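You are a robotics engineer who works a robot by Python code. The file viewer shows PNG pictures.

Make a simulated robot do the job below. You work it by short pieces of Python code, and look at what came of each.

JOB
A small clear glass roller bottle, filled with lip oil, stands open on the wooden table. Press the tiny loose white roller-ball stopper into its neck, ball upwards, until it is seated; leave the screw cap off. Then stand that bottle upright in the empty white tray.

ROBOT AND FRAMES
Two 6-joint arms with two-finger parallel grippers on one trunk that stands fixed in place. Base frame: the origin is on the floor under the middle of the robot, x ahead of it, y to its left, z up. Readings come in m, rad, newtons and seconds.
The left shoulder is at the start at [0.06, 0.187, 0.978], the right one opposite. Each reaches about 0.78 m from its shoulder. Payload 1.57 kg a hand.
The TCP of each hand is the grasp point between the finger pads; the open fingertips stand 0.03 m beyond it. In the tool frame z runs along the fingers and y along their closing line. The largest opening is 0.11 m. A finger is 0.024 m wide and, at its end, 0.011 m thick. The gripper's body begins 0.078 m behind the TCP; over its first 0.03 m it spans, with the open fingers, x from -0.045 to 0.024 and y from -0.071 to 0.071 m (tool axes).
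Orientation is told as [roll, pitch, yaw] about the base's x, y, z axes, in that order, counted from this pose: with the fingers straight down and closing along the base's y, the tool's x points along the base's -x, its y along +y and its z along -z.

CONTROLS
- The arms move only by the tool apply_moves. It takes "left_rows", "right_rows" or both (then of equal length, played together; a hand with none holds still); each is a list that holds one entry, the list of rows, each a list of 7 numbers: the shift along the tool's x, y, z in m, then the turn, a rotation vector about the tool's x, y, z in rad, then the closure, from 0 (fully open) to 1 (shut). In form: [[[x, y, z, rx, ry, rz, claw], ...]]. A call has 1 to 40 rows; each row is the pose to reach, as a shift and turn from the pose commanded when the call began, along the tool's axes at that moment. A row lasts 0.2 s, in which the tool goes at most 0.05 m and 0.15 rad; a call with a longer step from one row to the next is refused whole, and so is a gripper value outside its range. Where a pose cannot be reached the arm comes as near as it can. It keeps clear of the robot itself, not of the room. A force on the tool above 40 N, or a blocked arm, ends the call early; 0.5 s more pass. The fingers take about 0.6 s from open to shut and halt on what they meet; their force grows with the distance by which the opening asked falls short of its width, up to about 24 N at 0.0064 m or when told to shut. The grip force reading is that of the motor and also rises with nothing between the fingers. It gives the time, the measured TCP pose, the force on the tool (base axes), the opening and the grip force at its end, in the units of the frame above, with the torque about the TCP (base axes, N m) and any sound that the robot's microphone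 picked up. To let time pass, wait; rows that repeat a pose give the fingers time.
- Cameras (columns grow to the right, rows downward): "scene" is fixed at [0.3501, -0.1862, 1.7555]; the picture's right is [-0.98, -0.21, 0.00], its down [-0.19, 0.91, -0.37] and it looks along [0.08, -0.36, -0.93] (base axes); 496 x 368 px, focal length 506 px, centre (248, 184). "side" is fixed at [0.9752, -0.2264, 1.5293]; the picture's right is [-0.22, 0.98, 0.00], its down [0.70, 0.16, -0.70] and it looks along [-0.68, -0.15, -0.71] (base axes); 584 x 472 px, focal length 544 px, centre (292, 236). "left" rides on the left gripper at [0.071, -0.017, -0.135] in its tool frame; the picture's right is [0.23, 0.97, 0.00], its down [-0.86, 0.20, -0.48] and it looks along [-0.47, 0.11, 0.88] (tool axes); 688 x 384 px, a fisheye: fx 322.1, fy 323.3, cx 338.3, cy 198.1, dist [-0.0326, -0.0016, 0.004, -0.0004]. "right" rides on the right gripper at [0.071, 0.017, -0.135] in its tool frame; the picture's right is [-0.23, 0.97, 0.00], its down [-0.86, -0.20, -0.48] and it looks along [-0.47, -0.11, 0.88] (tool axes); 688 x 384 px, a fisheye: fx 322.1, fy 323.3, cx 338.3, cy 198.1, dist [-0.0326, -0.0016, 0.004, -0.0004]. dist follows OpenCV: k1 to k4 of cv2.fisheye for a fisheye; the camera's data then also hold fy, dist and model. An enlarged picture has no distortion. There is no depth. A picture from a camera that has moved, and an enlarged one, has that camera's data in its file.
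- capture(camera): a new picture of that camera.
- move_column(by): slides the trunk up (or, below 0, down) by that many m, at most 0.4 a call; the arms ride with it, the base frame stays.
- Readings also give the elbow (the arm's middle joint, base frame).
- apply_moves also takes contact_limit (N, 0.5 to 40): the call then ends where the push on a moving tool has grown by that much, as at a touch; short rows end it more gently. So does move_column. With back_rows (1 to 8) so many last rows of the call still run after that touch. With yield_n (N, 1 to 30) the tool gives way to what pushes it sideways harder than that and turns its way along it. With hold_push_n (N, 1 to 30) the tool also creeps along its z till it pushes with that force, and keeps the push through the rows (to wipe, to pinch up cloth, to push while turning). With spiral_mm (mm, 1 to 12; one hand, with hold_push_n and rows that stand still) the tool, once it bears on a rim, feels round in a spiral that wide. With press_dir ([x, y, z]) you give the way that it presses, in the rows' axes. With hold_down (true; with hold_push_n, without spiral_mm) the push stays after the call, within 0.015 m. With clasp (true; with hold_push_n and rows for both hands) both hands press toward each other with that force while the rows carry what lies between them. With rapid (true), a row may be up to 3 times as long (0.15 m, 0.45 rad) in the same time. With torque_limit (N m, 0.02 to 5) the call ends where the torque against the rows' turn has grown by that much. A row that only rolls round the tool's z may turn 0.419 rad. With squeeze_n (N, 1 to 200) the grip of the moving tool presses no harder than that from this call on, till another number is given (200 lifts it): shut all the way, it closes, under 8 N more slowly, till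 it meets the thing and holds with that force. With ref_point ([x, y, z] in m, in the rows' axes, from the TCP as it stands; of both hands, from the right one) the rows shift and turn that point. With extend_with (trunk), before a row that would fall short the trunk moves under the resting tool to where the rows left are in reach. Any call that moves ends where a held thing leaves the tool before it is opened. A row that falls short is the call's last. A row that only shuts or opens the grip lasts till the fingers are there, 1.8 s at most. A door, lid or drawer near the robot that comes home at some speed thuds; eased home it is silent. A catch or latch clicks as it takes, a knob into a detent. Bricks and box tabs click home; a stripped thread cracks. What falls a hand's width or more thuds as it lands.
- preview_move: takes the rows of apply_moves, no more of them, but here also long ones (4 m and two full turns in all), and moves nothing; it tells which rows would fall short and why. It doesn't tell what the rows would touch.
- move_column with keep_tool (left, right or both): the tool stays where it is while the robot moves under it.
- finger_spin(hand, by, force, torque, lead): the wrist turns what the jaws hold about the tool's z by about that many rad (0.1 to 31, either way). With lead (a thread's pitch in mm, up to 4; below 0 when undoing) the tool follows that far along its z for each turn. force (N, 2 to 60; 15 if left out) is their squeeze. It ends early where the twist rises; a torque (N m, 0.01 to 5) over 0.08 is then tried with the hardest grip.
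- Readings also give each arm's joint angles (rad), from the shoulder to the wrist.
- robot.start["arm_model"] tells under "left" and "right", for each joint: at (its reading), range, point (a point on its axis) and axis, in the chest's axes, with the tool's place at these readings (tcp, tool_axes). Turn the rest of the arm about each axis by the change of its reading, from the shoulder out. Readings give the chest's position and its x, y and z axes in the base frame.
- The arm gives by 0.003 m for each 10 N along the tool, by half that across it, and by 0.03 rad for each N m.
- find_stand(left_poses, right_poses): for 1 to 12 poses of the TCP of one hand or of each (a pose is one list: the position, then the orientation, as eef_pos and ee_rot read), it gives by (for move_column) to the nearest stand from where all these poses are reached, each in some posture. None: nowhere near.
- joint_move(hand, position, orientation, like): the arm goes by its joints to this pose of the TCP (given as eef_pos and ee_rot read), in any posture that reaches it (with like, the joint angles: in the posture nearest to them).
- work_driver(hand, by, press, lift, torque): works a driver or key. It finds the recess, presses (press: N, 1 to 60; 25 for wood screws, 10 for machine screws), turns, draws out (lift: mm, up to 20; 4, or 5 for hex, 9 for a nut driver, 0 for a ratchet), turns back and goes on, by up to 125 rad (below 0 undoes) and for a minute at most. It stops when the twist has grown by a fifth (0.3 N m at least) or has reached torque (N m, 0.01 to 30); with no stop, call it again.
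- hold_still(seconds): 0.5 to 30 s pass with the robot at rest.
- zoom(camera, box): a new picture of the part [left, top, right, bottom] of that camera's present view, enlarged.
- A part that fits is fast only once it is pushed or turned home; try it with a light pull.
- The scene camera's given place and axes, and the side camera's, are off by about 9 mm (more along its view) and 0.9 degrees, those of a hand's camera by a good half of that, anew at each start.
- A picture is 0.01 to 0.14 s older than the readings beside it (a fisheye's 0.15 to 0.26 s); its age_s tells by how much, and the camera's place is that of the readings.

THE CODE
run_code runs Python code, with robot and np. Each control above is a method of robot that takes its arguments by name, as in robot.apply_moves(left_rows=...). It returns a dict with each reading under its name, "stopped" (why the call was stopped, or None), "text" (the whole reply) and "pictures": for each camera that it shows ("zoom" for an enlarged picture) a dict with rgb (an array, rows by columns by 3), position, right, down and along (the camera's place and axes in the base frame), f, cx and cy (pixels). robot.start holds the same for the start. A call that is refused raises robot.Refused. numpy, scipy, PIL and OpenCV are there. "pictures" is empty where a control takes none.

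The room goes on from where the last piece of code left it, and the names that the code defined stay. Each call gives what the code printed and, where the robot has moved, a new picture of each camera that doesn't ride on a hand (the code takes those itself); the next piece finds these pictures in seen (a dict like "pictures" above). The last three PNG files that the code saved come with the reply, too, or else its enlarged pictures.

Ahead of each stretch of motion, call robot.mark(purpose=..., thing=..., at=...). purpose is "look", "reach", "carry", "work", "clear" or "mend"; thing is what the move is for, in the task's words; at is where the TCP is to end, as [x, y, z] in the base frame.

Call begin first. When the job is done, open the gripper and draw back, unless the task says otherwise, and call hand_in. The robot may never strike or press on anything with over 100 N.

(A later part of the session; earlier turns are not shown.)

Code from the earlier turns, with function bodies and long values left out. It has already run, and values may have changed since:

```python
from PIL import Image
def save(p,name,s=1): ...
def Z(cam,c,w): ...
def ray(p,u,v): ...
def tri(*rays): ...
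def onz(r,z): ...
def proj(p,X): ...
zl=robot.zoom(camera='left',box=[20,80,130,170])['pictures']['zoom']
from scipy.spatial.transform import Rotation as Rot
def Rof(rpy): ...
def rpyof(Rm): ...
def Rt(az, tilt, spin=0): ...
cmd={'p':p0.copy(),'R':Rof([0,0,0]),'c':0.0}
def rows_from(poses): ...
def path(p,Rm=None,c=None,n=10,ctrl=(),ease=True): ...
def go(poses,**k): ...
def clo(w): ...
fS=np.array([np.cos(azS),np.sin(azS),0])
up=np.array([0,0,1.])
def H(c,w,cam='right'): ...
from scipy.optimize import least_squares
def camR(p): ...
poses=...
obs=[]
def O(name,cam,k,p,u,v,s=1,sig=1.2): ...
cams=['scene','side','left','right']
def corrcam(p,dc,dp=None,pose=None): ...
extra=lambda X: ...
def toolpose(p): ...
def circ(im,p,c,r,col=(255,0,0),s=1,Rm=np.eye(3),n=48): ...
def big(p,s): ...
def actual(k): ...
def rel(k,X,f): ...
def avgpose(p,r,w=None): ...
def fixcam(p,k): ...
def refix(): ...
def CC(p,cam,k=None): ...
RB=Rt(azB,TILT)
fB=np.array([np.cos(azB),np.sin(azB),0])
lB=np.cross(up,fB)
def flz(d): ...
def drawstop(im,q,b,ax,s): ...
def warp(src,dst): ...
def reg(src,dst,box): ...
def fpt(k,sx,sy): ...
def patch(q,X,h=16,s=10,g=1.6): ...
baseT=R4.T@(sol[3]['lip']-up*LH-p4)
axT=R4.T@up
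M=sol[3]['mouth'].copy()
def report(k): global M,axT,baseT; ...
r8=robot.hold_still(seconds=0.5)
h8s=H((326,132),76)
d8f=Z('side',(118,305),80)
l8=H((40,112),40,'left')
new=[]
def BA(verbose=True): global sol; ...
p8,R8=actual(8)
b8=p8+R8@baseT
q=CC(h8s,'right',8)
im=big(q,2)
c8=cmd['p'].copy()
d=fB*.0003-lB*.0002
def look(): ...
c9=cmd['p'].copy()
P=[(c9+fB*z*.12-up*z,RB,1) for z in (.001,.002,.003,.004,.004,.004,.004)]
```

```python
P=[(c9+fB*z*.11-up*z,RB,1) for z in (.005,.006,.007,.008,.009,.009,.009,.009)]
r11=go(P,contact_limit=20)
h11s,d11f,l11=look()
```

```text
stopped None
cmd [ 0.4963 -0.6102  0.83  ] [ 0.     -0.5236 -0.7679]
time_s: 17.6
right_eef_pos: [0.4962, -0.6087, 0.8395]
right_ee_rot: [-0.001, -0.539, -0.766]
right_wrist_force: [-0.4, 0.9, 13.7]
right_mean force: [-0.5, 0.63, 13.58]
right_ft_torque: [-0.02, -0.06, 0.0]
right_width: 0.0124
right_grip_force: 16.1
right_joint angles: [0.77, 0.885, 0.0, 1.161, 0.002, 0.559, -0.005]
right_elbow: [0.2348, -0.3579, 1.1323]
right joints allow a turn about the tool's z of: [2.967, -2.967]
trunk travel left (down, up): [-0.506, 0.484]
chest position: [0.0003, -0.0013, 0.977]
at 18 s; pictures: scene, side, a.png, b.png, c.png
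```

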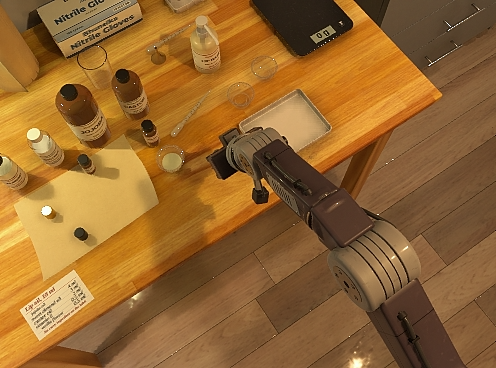

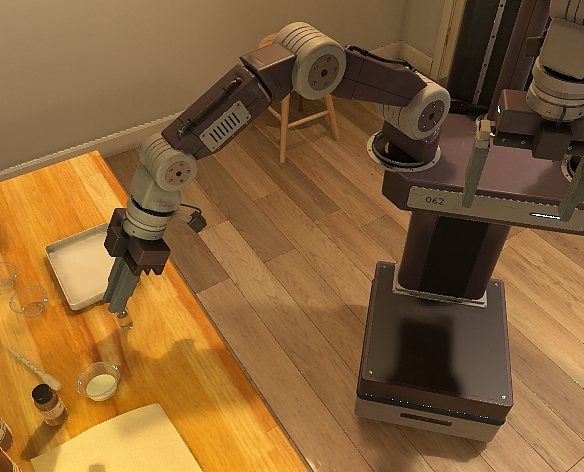

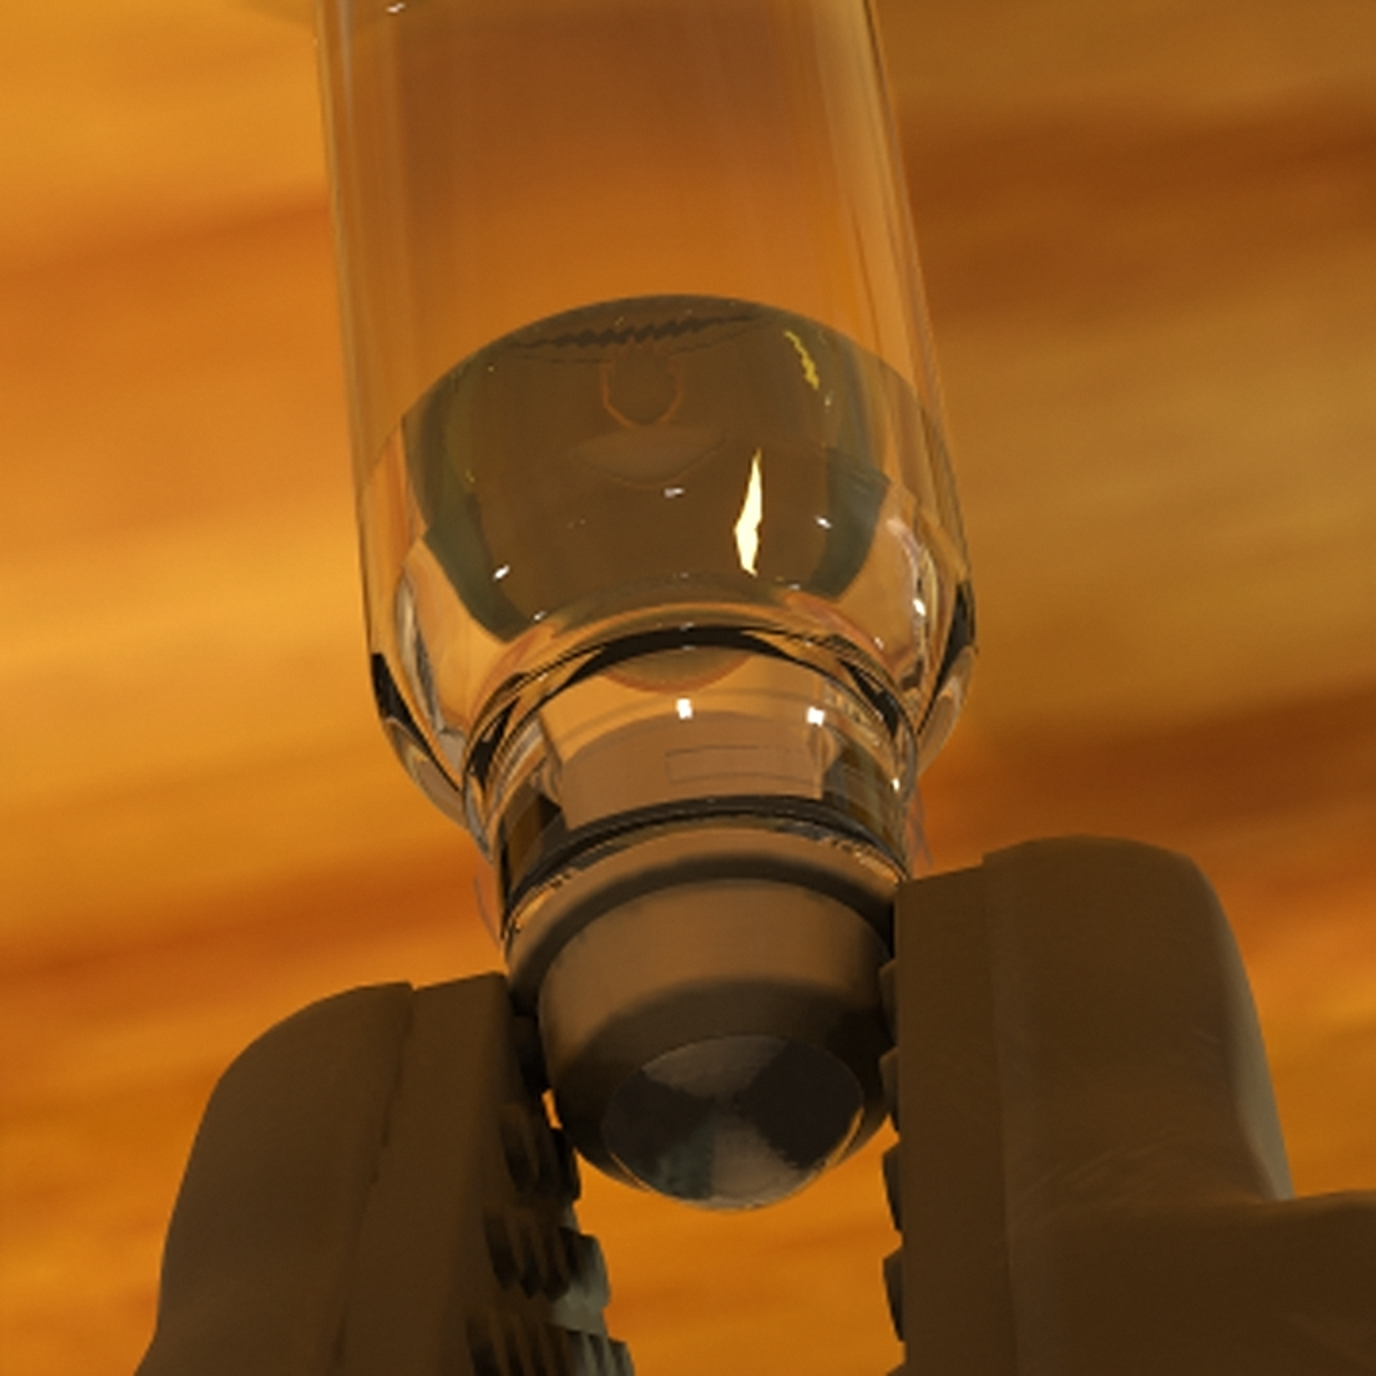

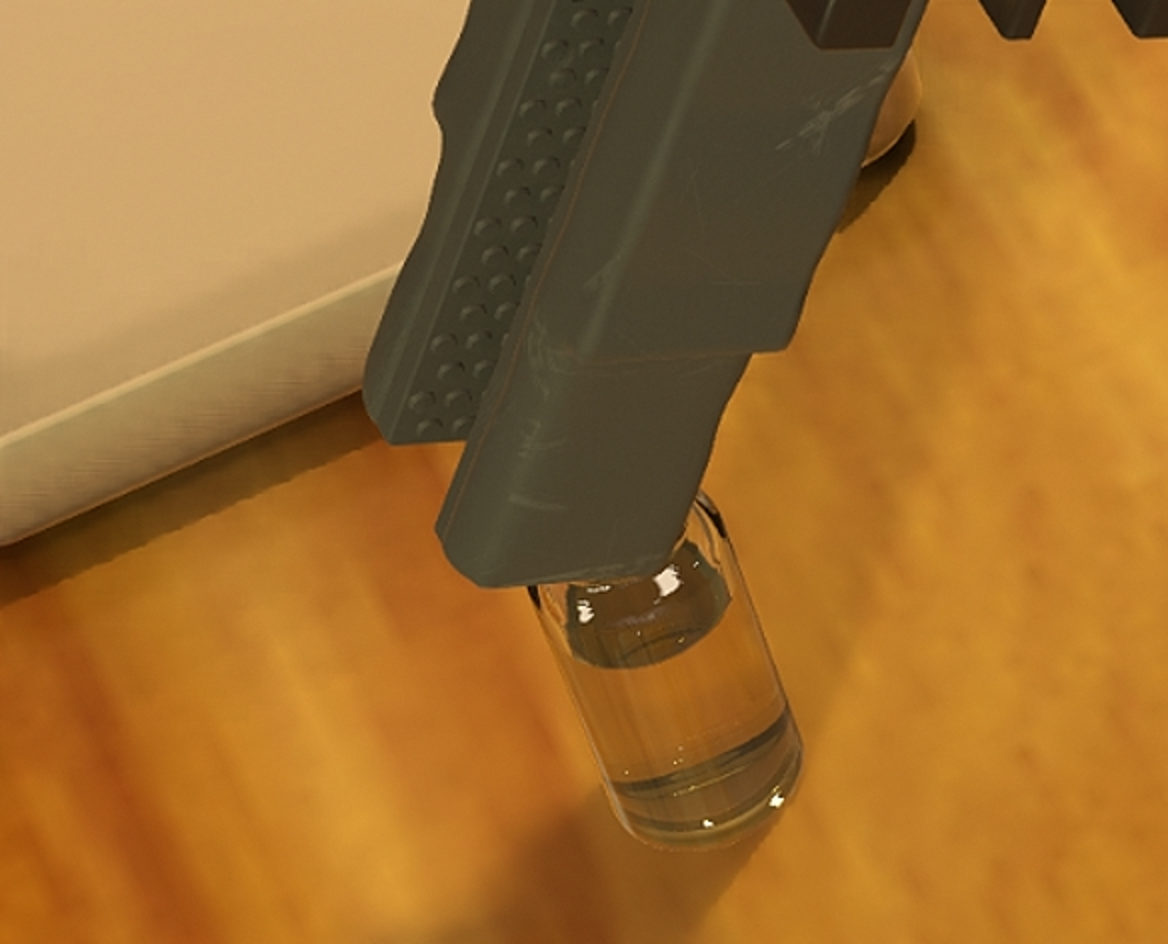

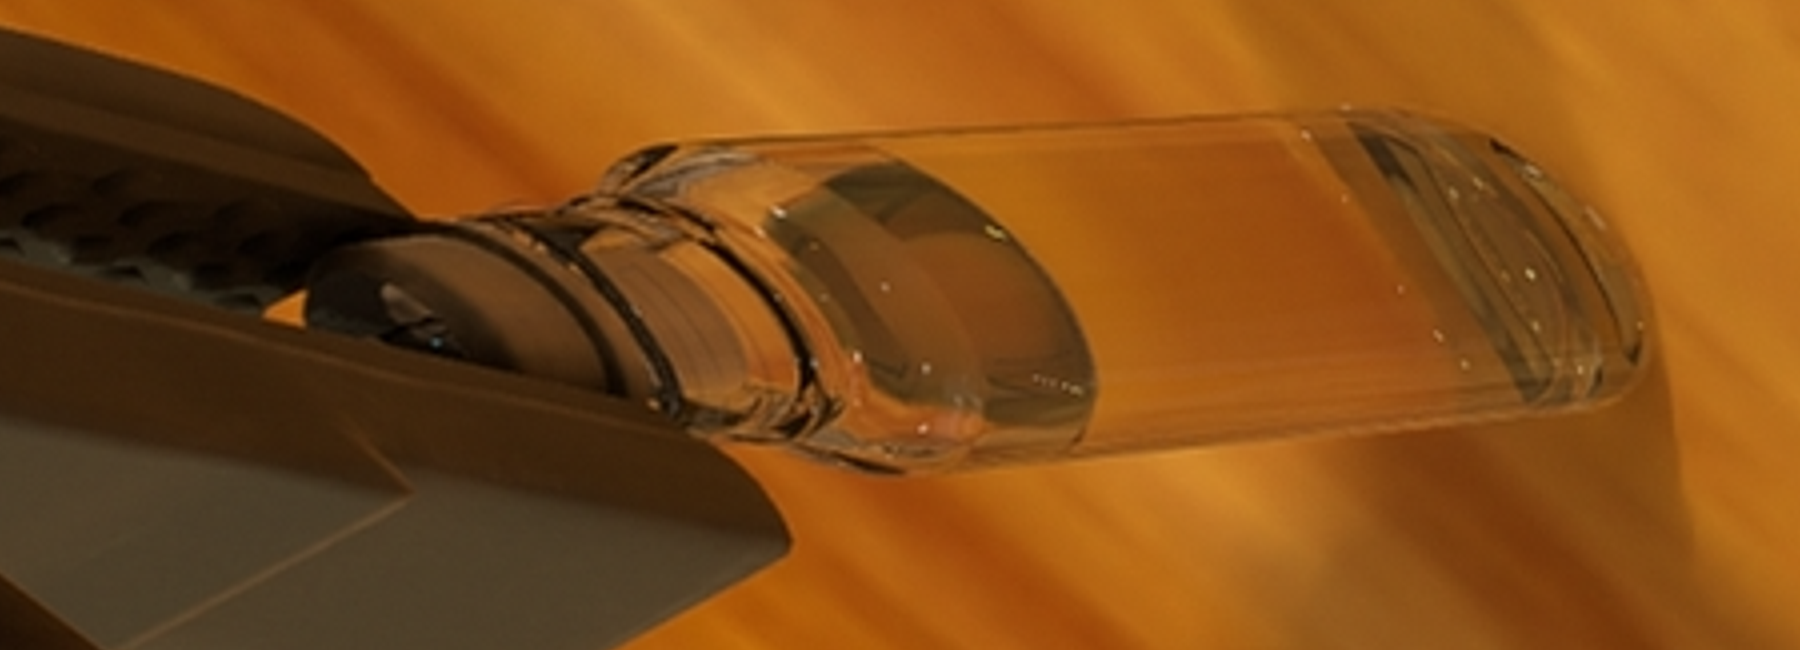

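```python
robot.mark(purpose='work',thing='white roller-ball stopper (light pull to check the seat)',at=[float(a) for a in c9+up*.003])
P=[(c9+fB*max(z,0)*.11-up*z,RB,1) for z in (.006,.003,0,-.0015,-.003,-.003,-.003,-.003)]
r12=go(P)
h12s,d12f,l12=look()
```

```text
stopped None
cmd [ 0.4956 -0.6095  0.842 ] [ 0.     -0.5236 -0.7679]
time_s: 19.3
right_eef_pos: [0.4945, -0.6081, 0.843]
right_ee_rot: [-0.002, -0.525, -0.766]
right_wrist_force: [-1.3, -0.7, 0.1]
right_mean force: [0.23, -0.04, -0.04]
right_ft_torque: [-0.03, 0.01, 0.0]
right_width: 0.0124
right_grip_force: 15.6
right_joint angles: [0.768, 0.873, 0.0, 1.155, -0.002, 0.586, -0.002]
right_elbow: [0.2344, -0.3518, 1.135]
right joints allow a turn about the tool's z of: [2.967, -2.967]
trunk travel left (down, up): [-0.506, 0.484]
chest position: [0.0015, -0.0022, 0.9777]
at 19 s; pictures: scene, side, a.png, b.png, c.png
```

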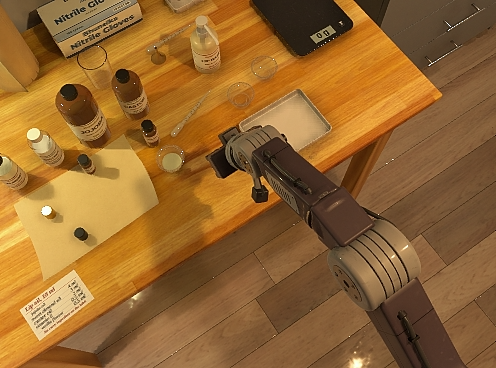

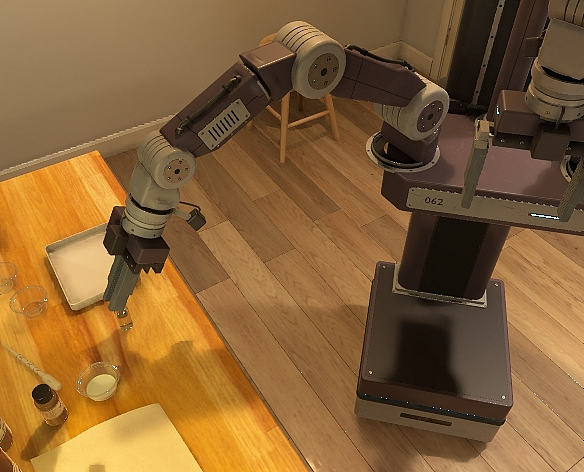

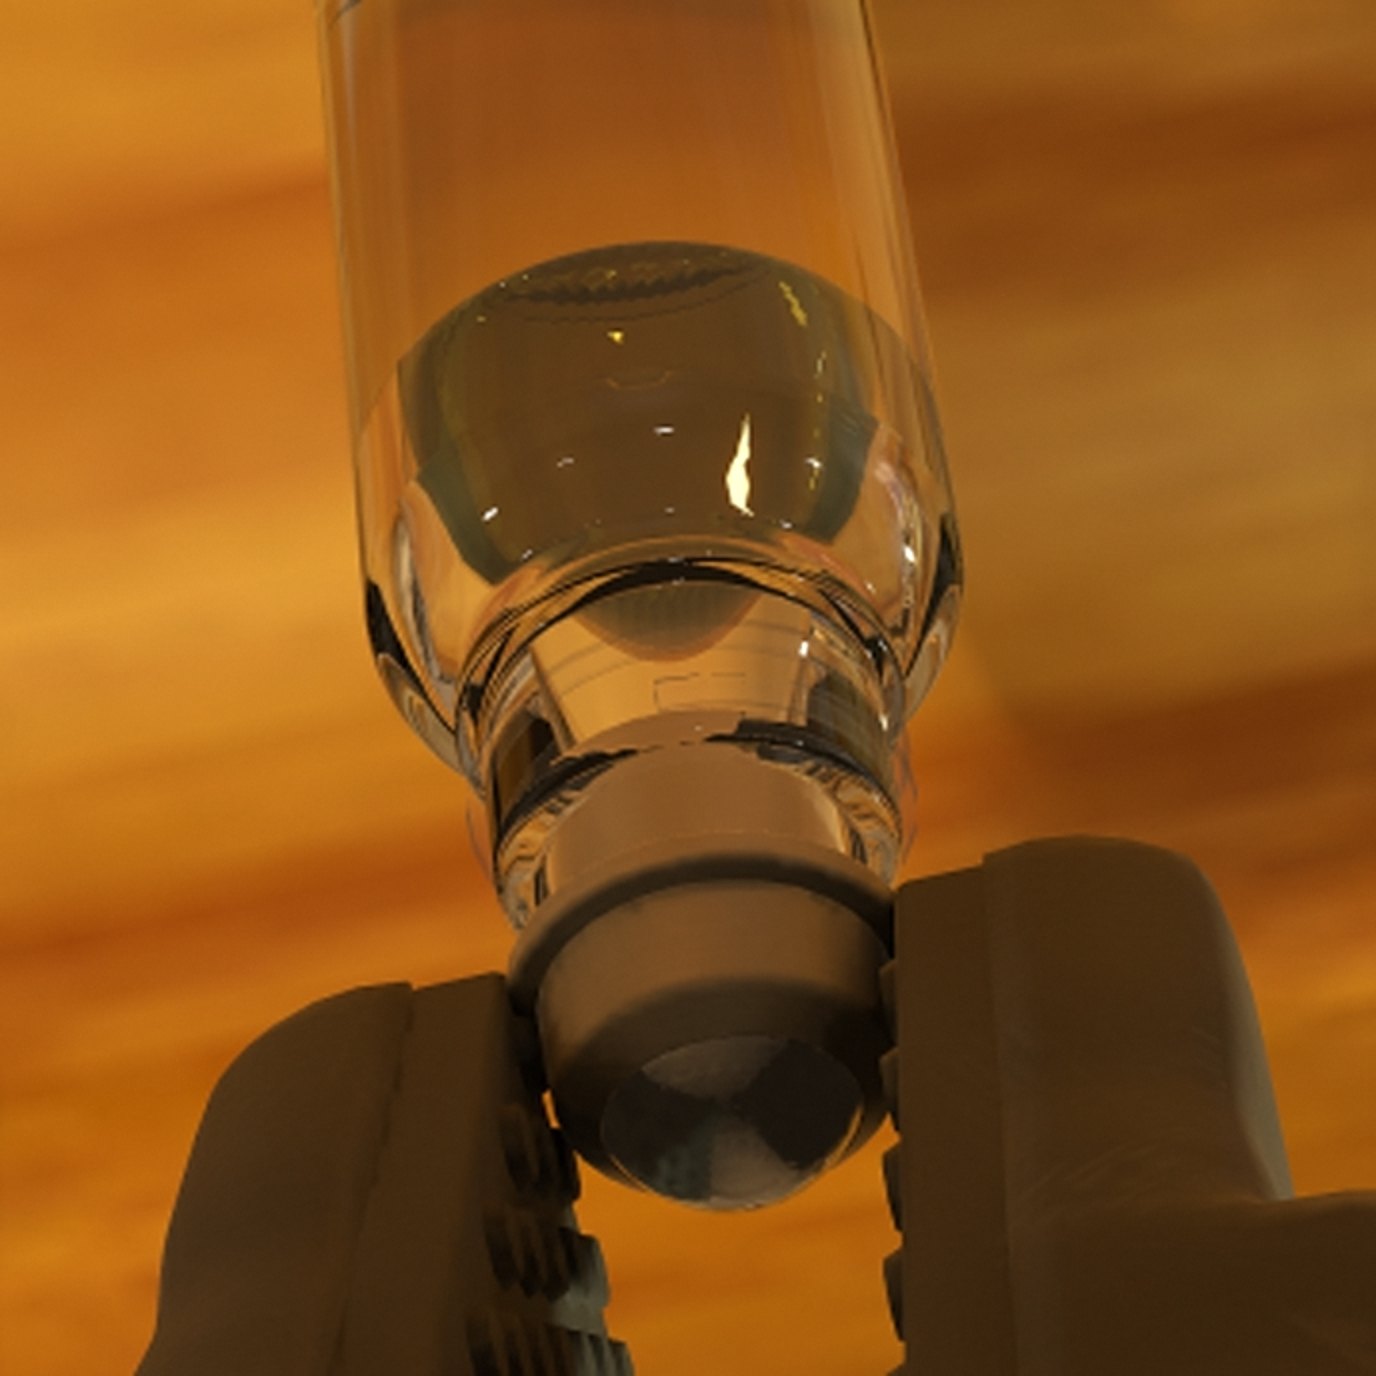

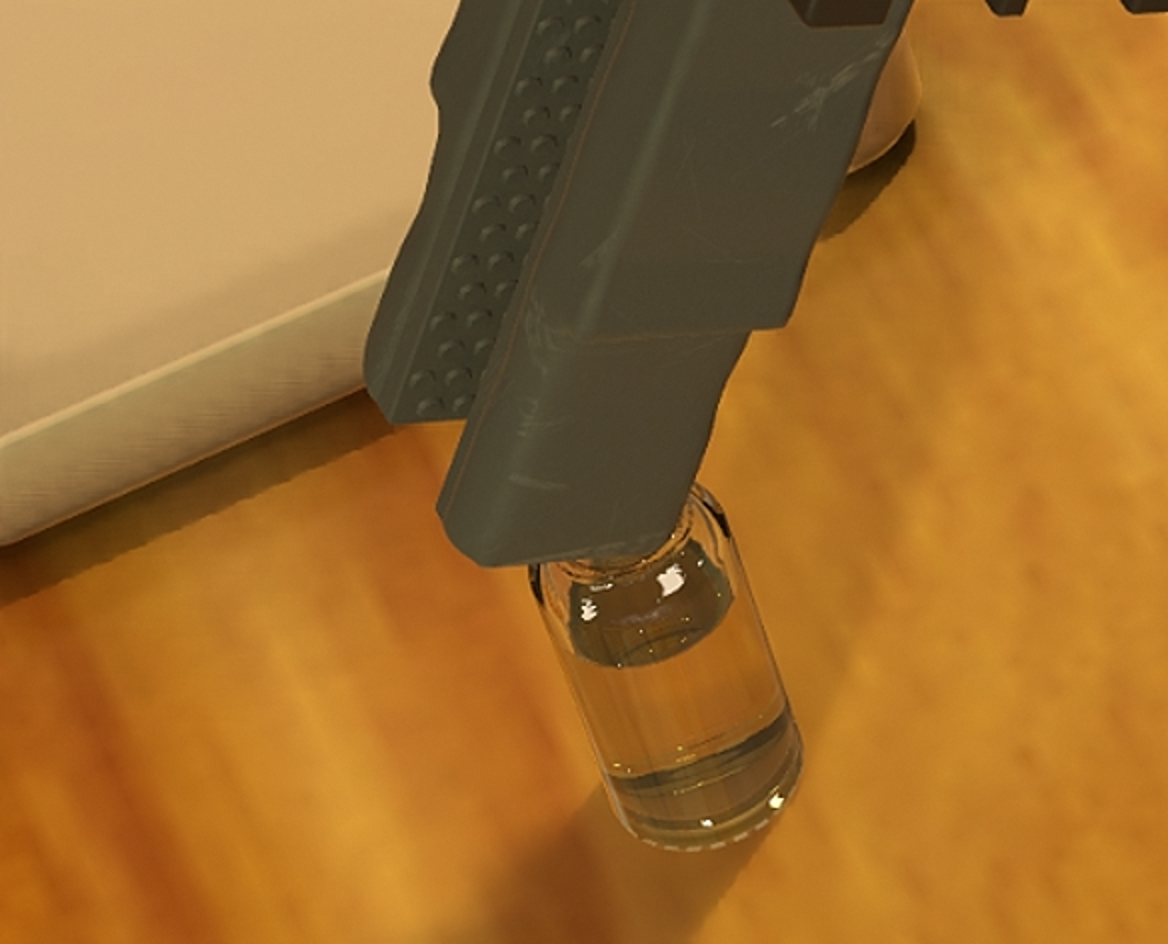

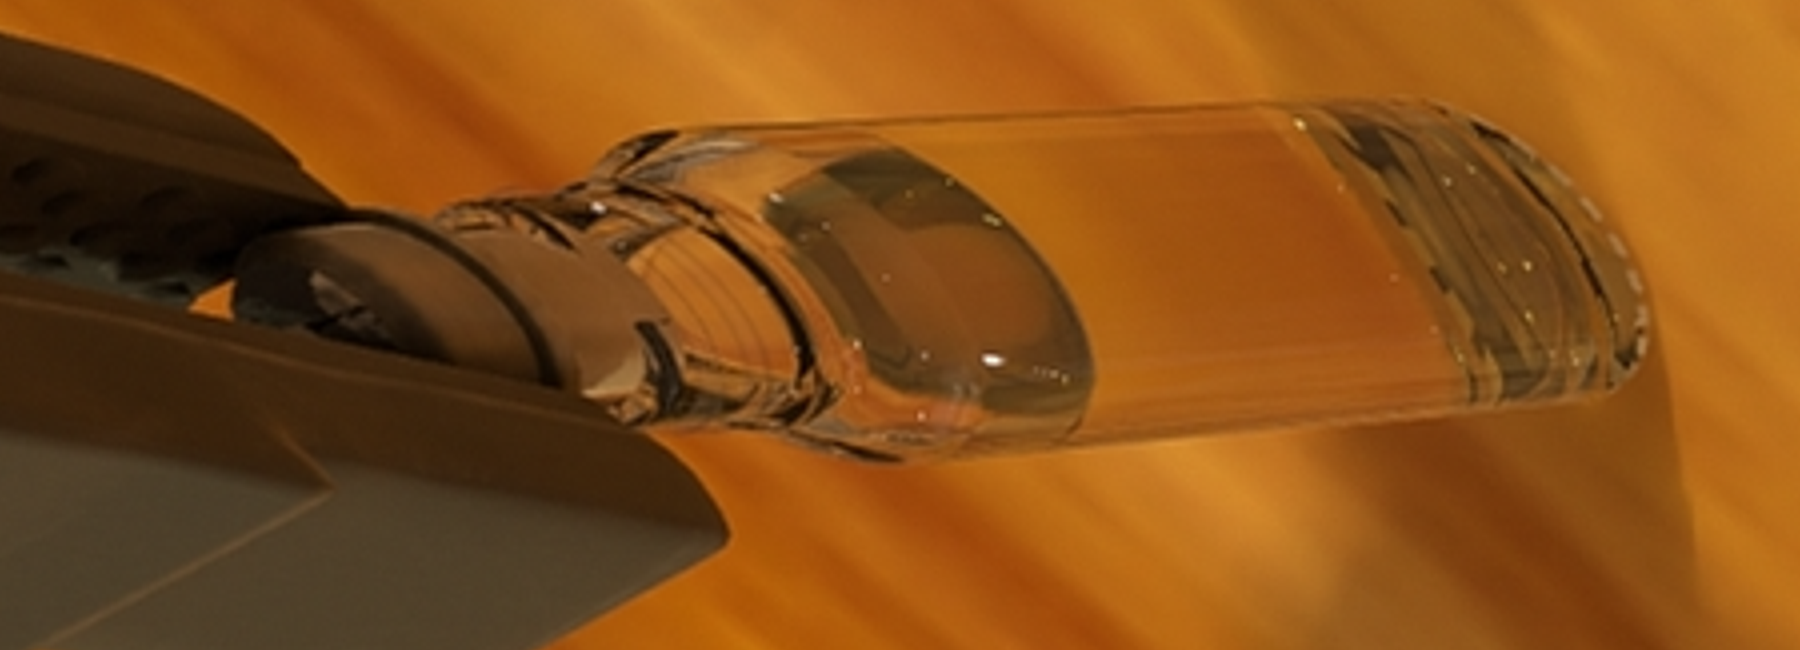

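```python
robot.mark(purpose='work',thing='white roller-ball stopper (lift clear and set in again)',at=[float(a) for a in c9+up*.0021])
P=[(c9+up*z,RB,1) for z in (.006,.011,.016,.018,.017,.013,.010,.0085,.0082,.0082,.0082)]
r13=go(P)
h13s,d13f,l13=look()
```

```text
stopped None
cmd [ 0.4956 -0.6095  0.8472] [ 0.     -0.5236 -0.7679]
time_s: 21.6
right_eef_pos: [0.4953, -0.6076, 0.8475]
right_ee_rot: [-0.002, -0.525, -0.766]
right_wrist_force: [1.1, -0.5, 0.6]
right_mean force: [0.06, -0.37, 0.0]
right_ft_torque: [-0.01, -0.02, -0.02]
right_width: 0.0124
right_grip_force: 16.0
right_joint angles: [0.768, 0.866, 0.0, 1.148, -0.002, 0.6, 0.0]
right_elbow: [0.232, -0.3543, 1.139]
right joints allow a turn about the tool's z of: [2.967, -2.967]
trunk travel left (down, up): [-0.506, 0.484]
chest position: [0.0014, -0.0022, 0.9777]
at 22 s; pictures: scene, side, a.png, b.png, c.png
```

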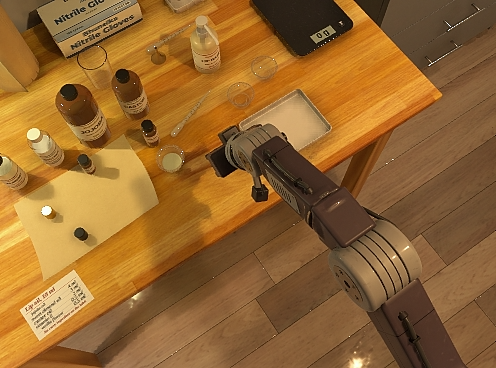

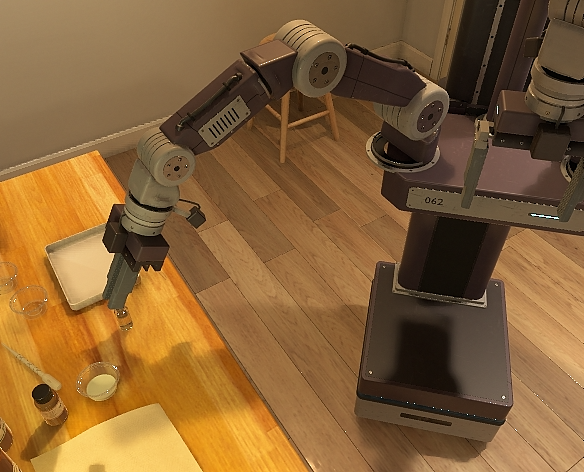

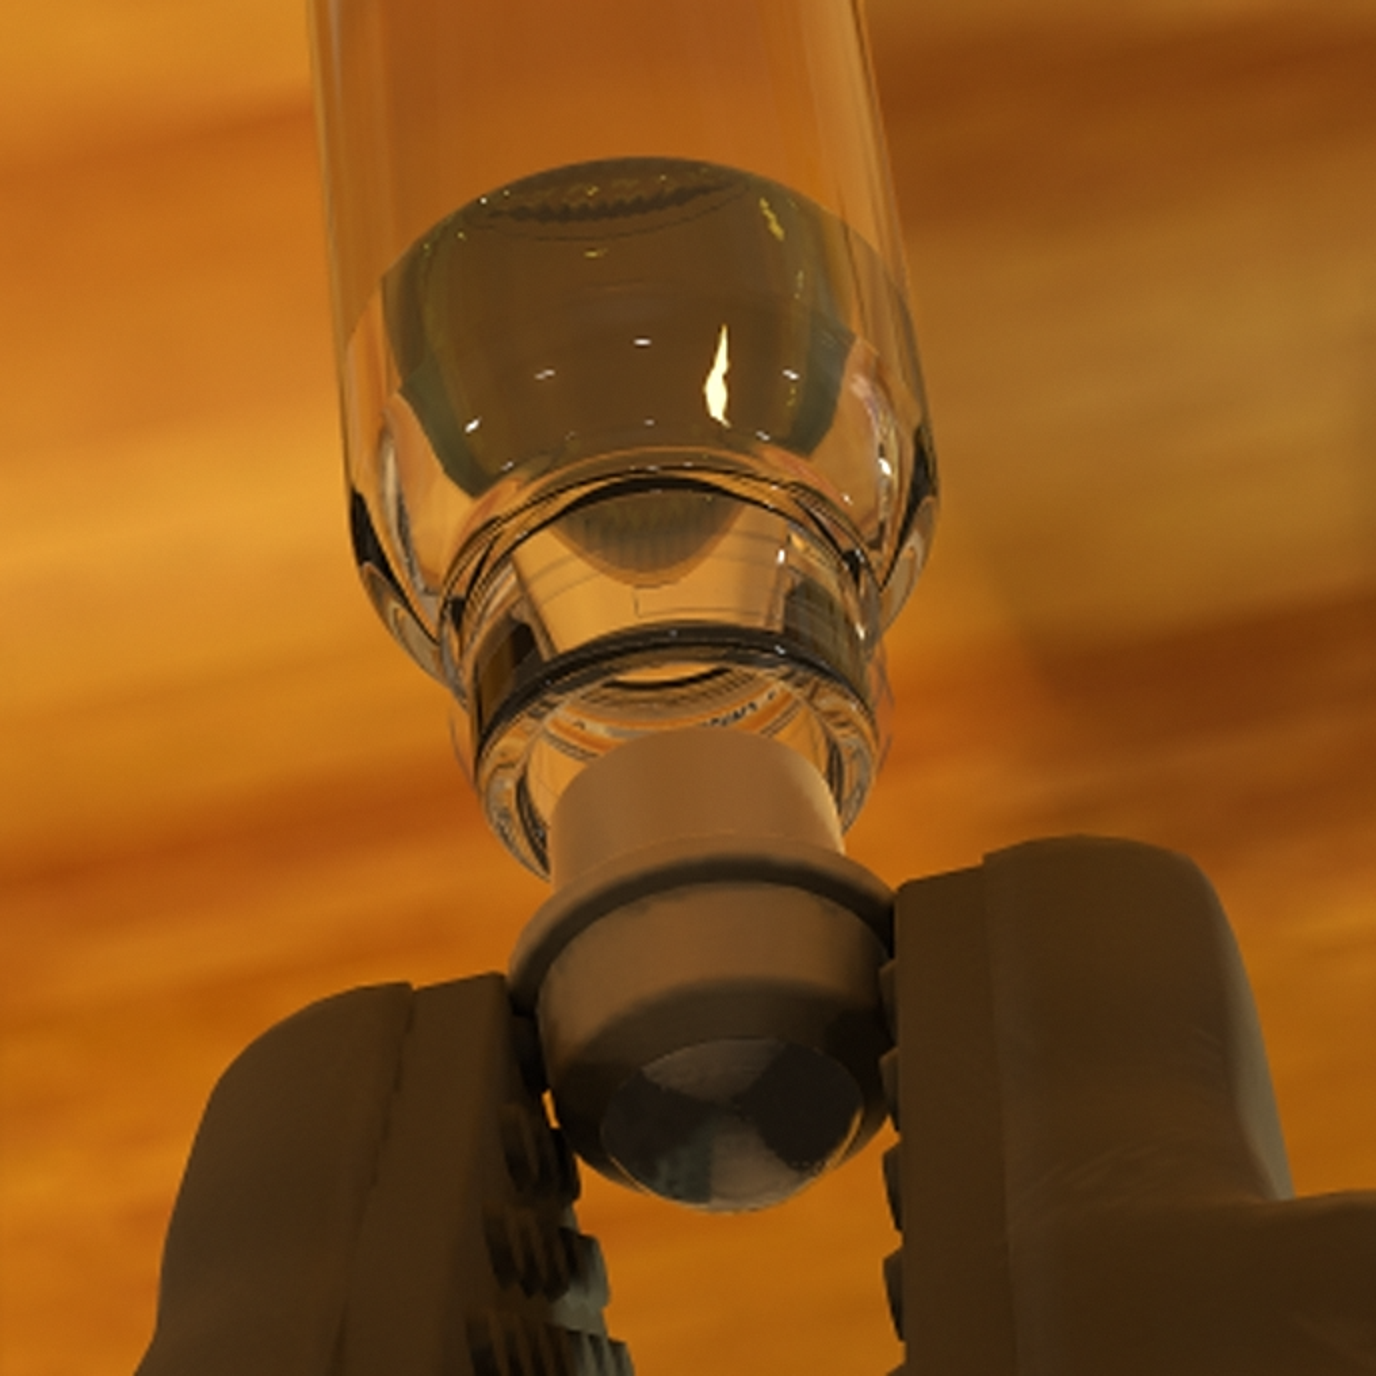

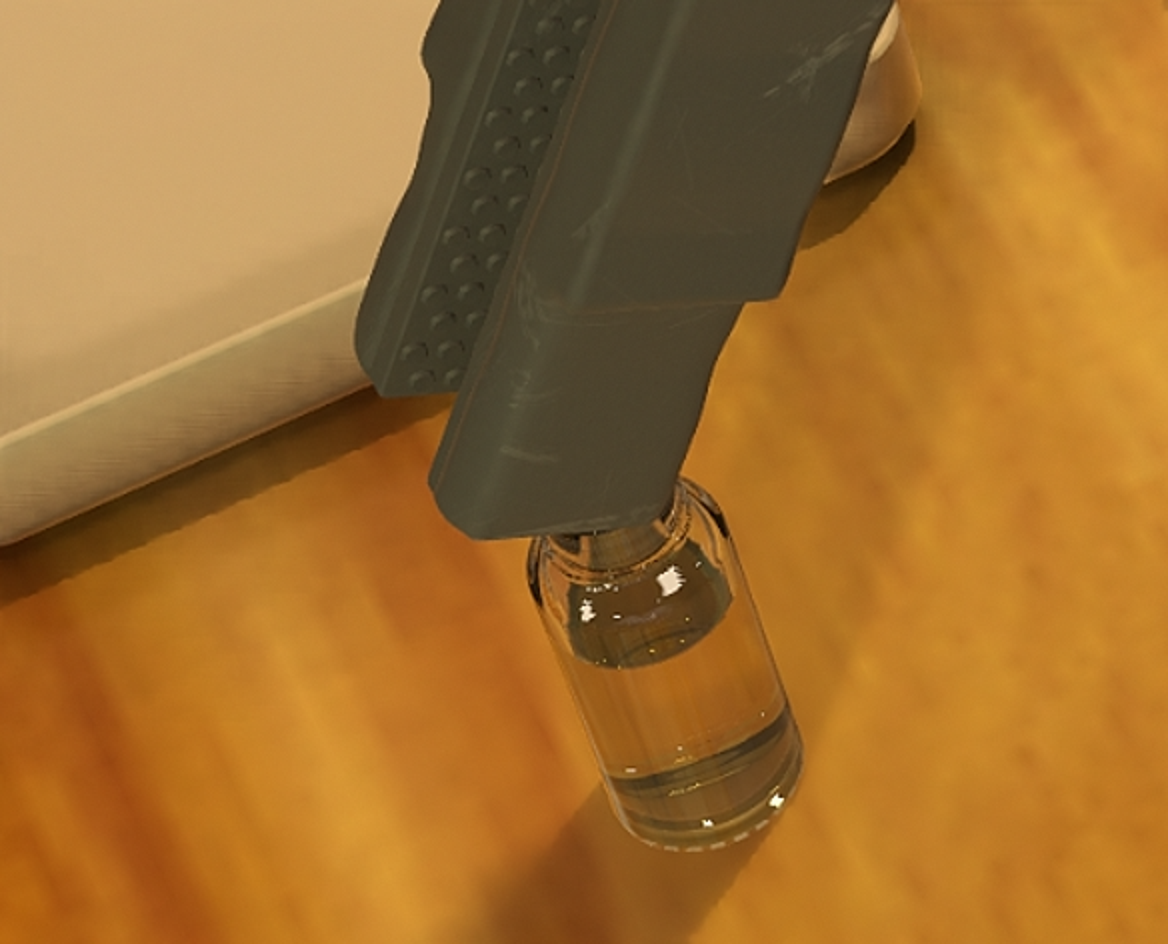

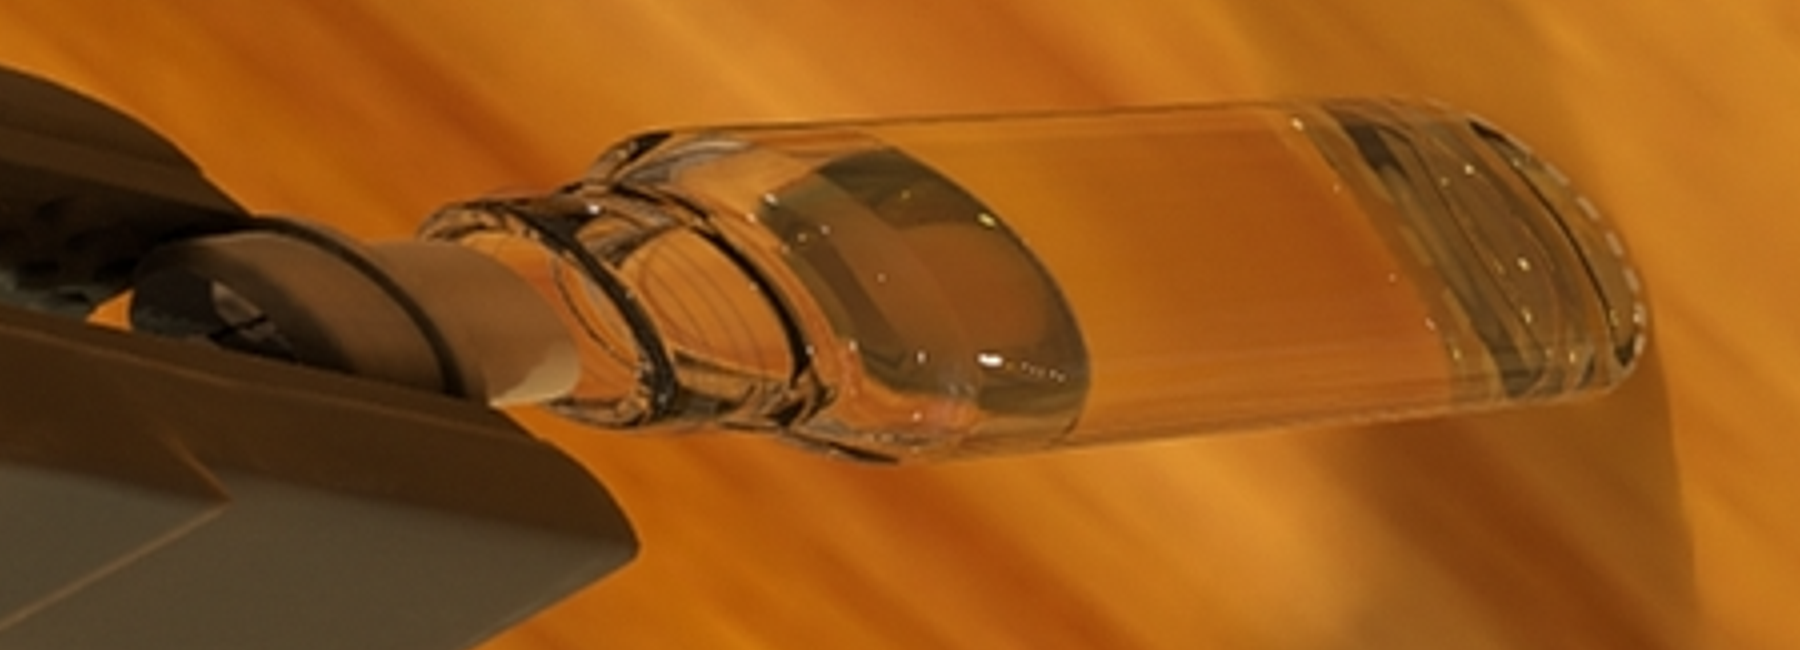

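```python
c9=c9+fB*.0004-lB*.00025
P=[(c9+up*z,RB,1) for z in (.0075,.006,.0045,.003,.002,.002,.002)]
r14=go(P,contact_limit=3)
h14s,d14f,l14=look()
```

```text
stopped None
cmd [ 0.4957 -0.61    0.841 ] [ 0.     -0.5236 -0.7679]
time_s: 23.2
right_eef_pos: [0.4956, -0.608, 0.842]
right_ee_rot: [-0.002, -0.525, -0.766]
right_wrist_force: [-0.3, 0.2, -0.6]
right_mean force: [-0.15, 0.35, -0.31]
right_ft_torque: [0.03, -0.01, -0.01]
right_width: 0.0124
right_grip_force: 16.0
right_joint angles: [0.768, 0.878, 0.0, 1.148, 0.0, 0.588, -0.003]
right_elbow: [0.2323, -0.3532, 1.1342]
right joints allow a turn about the tool's z of: [2.967, -2.967]
trunk travel left (down, up): [-0.506, 0.484]
chest position: [0.0014, -0.0022, 0.9777]
at 23 s; pictures: scene, side, a.png, b.png, c.png
```

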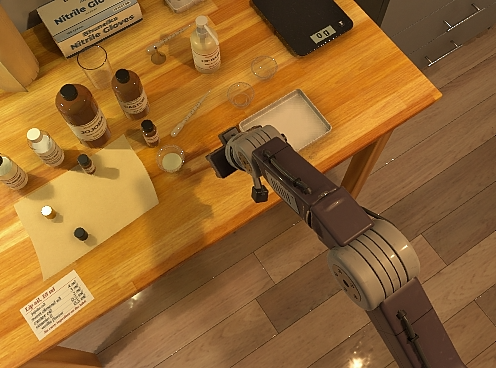

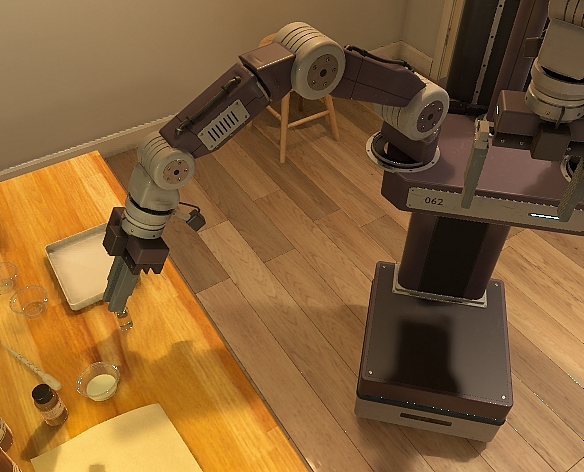

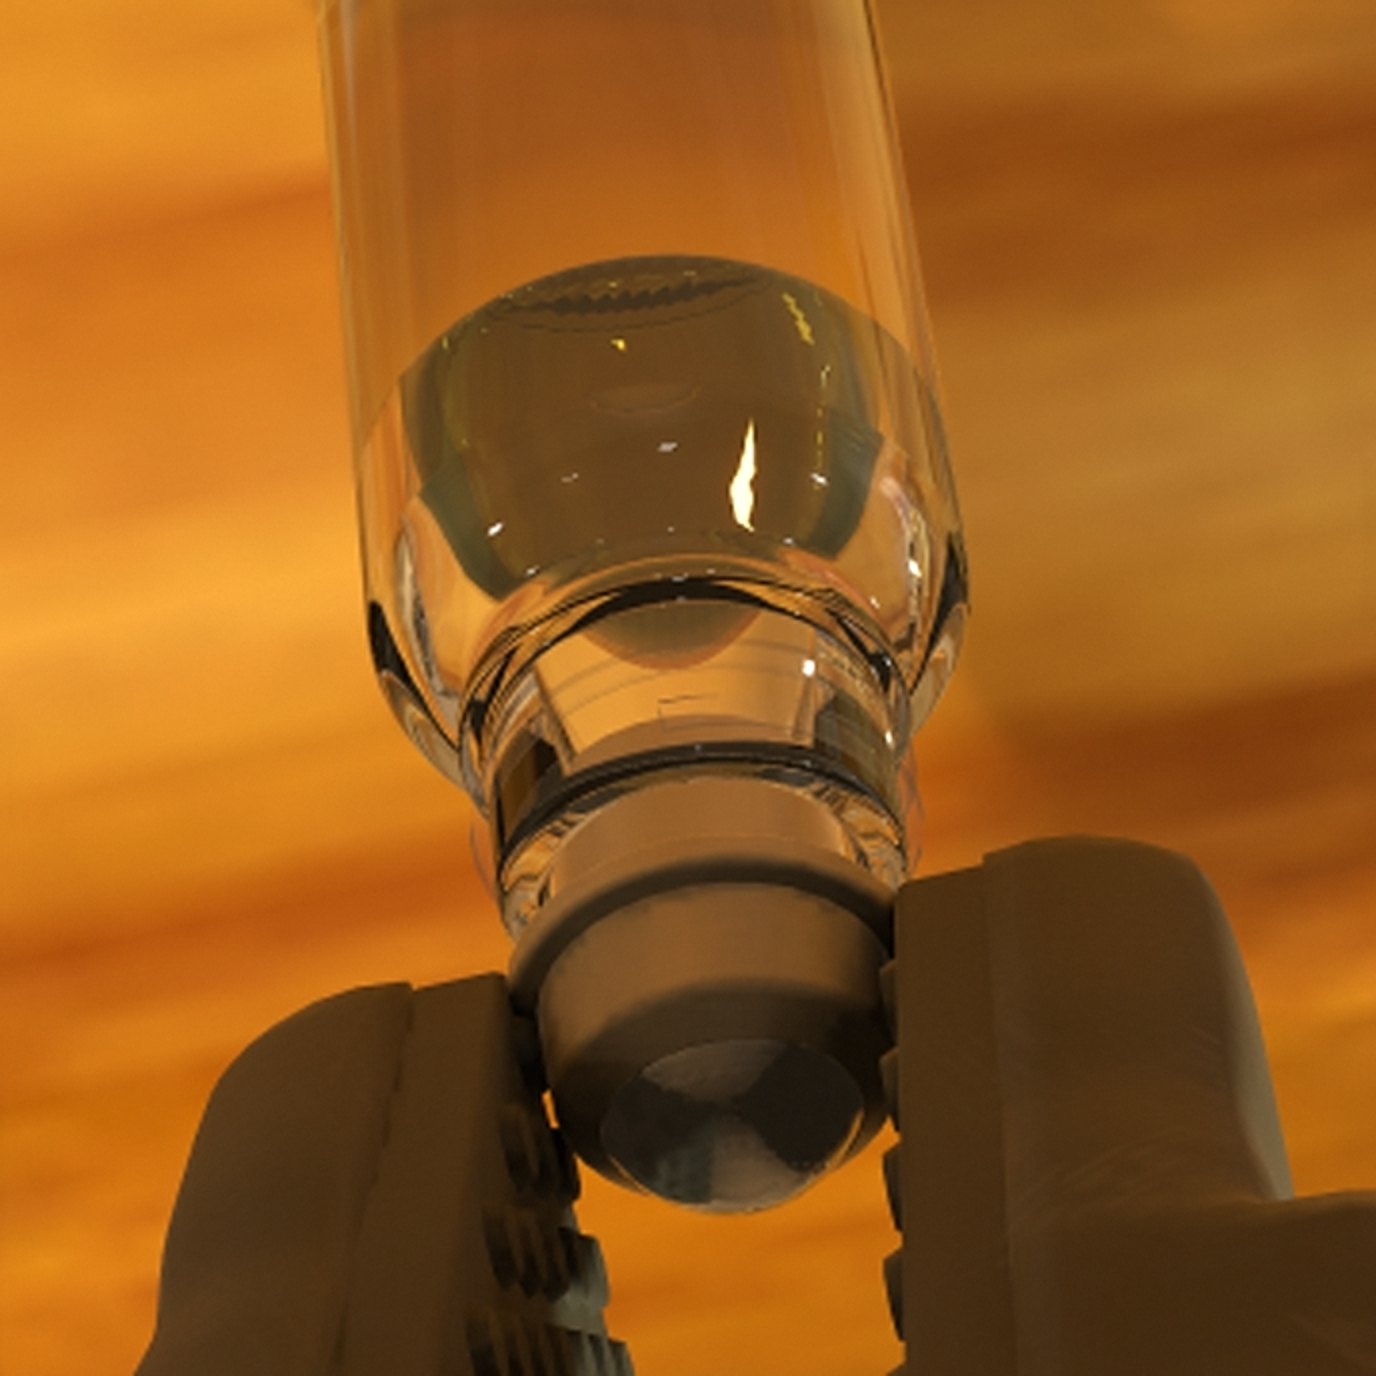

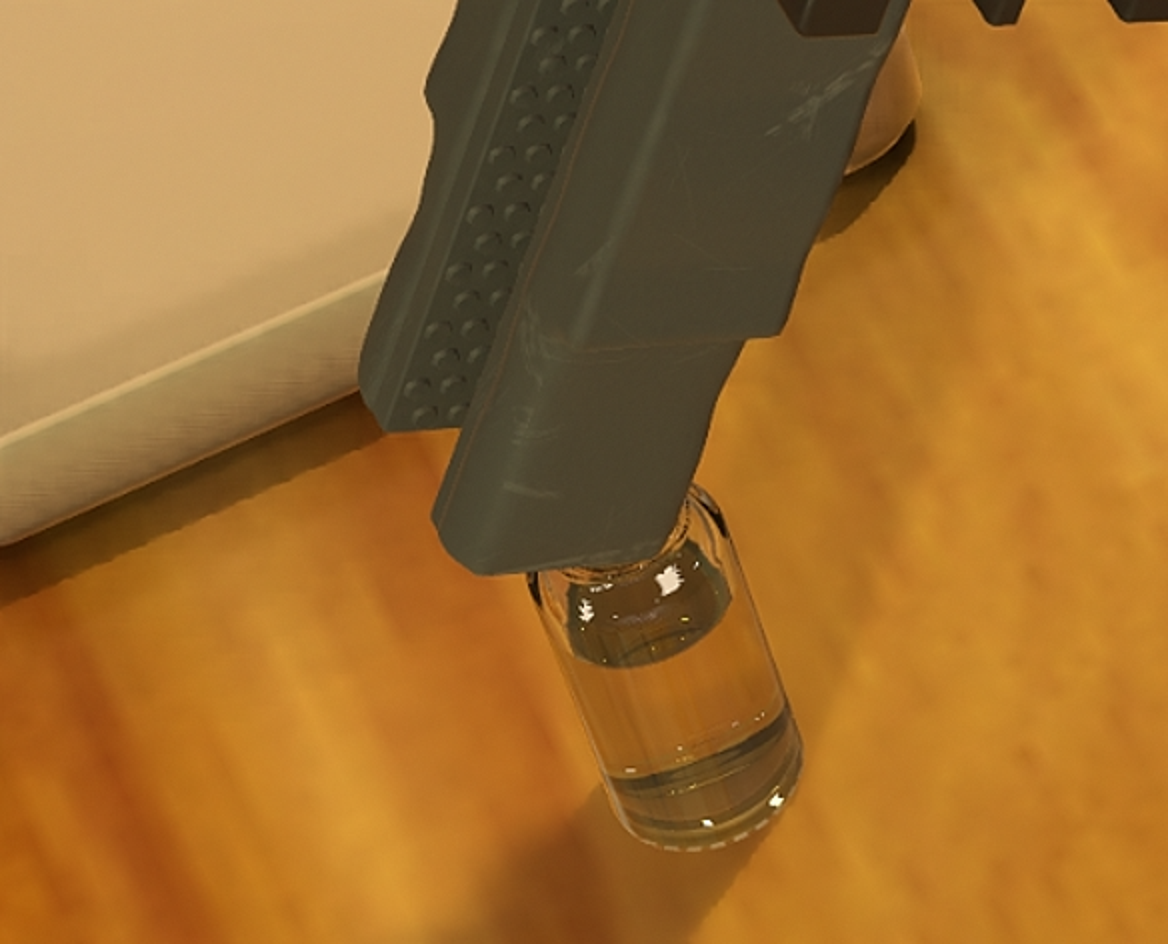

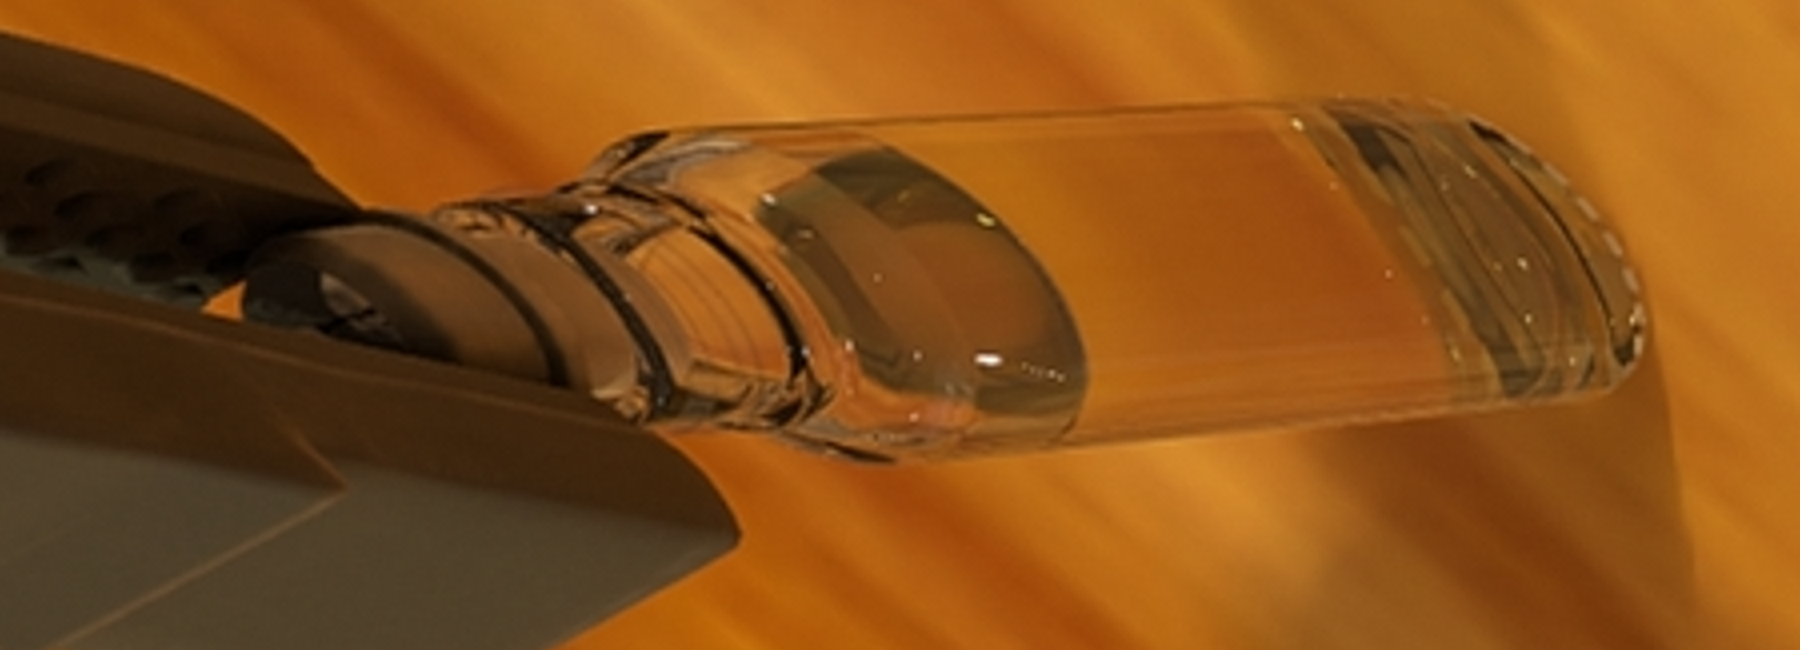

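```python
P=[(cmd['p'],RB,clo(.019))]*3
r15=go(P,squeeze_n=200)
h15s,d15f,l15=look()
```

```text
stopped None
cmd [ 0.4957 -0.61    0.841 ] [ 0.     -0.5236 -0.7679]
time_s: 24.6
right_eef_pos: [0.4954, -0.6082, 0.8417]
right_ee_rot: [-0.002, -0.521, -0.766]
right_wrist_force: [0.2, -0.5, 0.1]
right_mean force: [-0.07, 0.05, 0.09]
right_ft_torque: [-0.02, 0.0, 0.04]
right_width: 0.0198
right_grip_force: 0.1
right_joint angles: [0.77, 0.88, 0.0, 1.147, 0.0, 0.59, -0.003]
right_elbow: [0.232, -0.3562, 1.1354]
right joints allow a turn about the tool's z of: [2.967, -2.967]
trunk travel left (down, up): [-0.506, 0.484]
chest position: [0.0014, -0.0022, 0.9777]
at 25 s; pictures: scene, side, a.png, b.png, c.png
```

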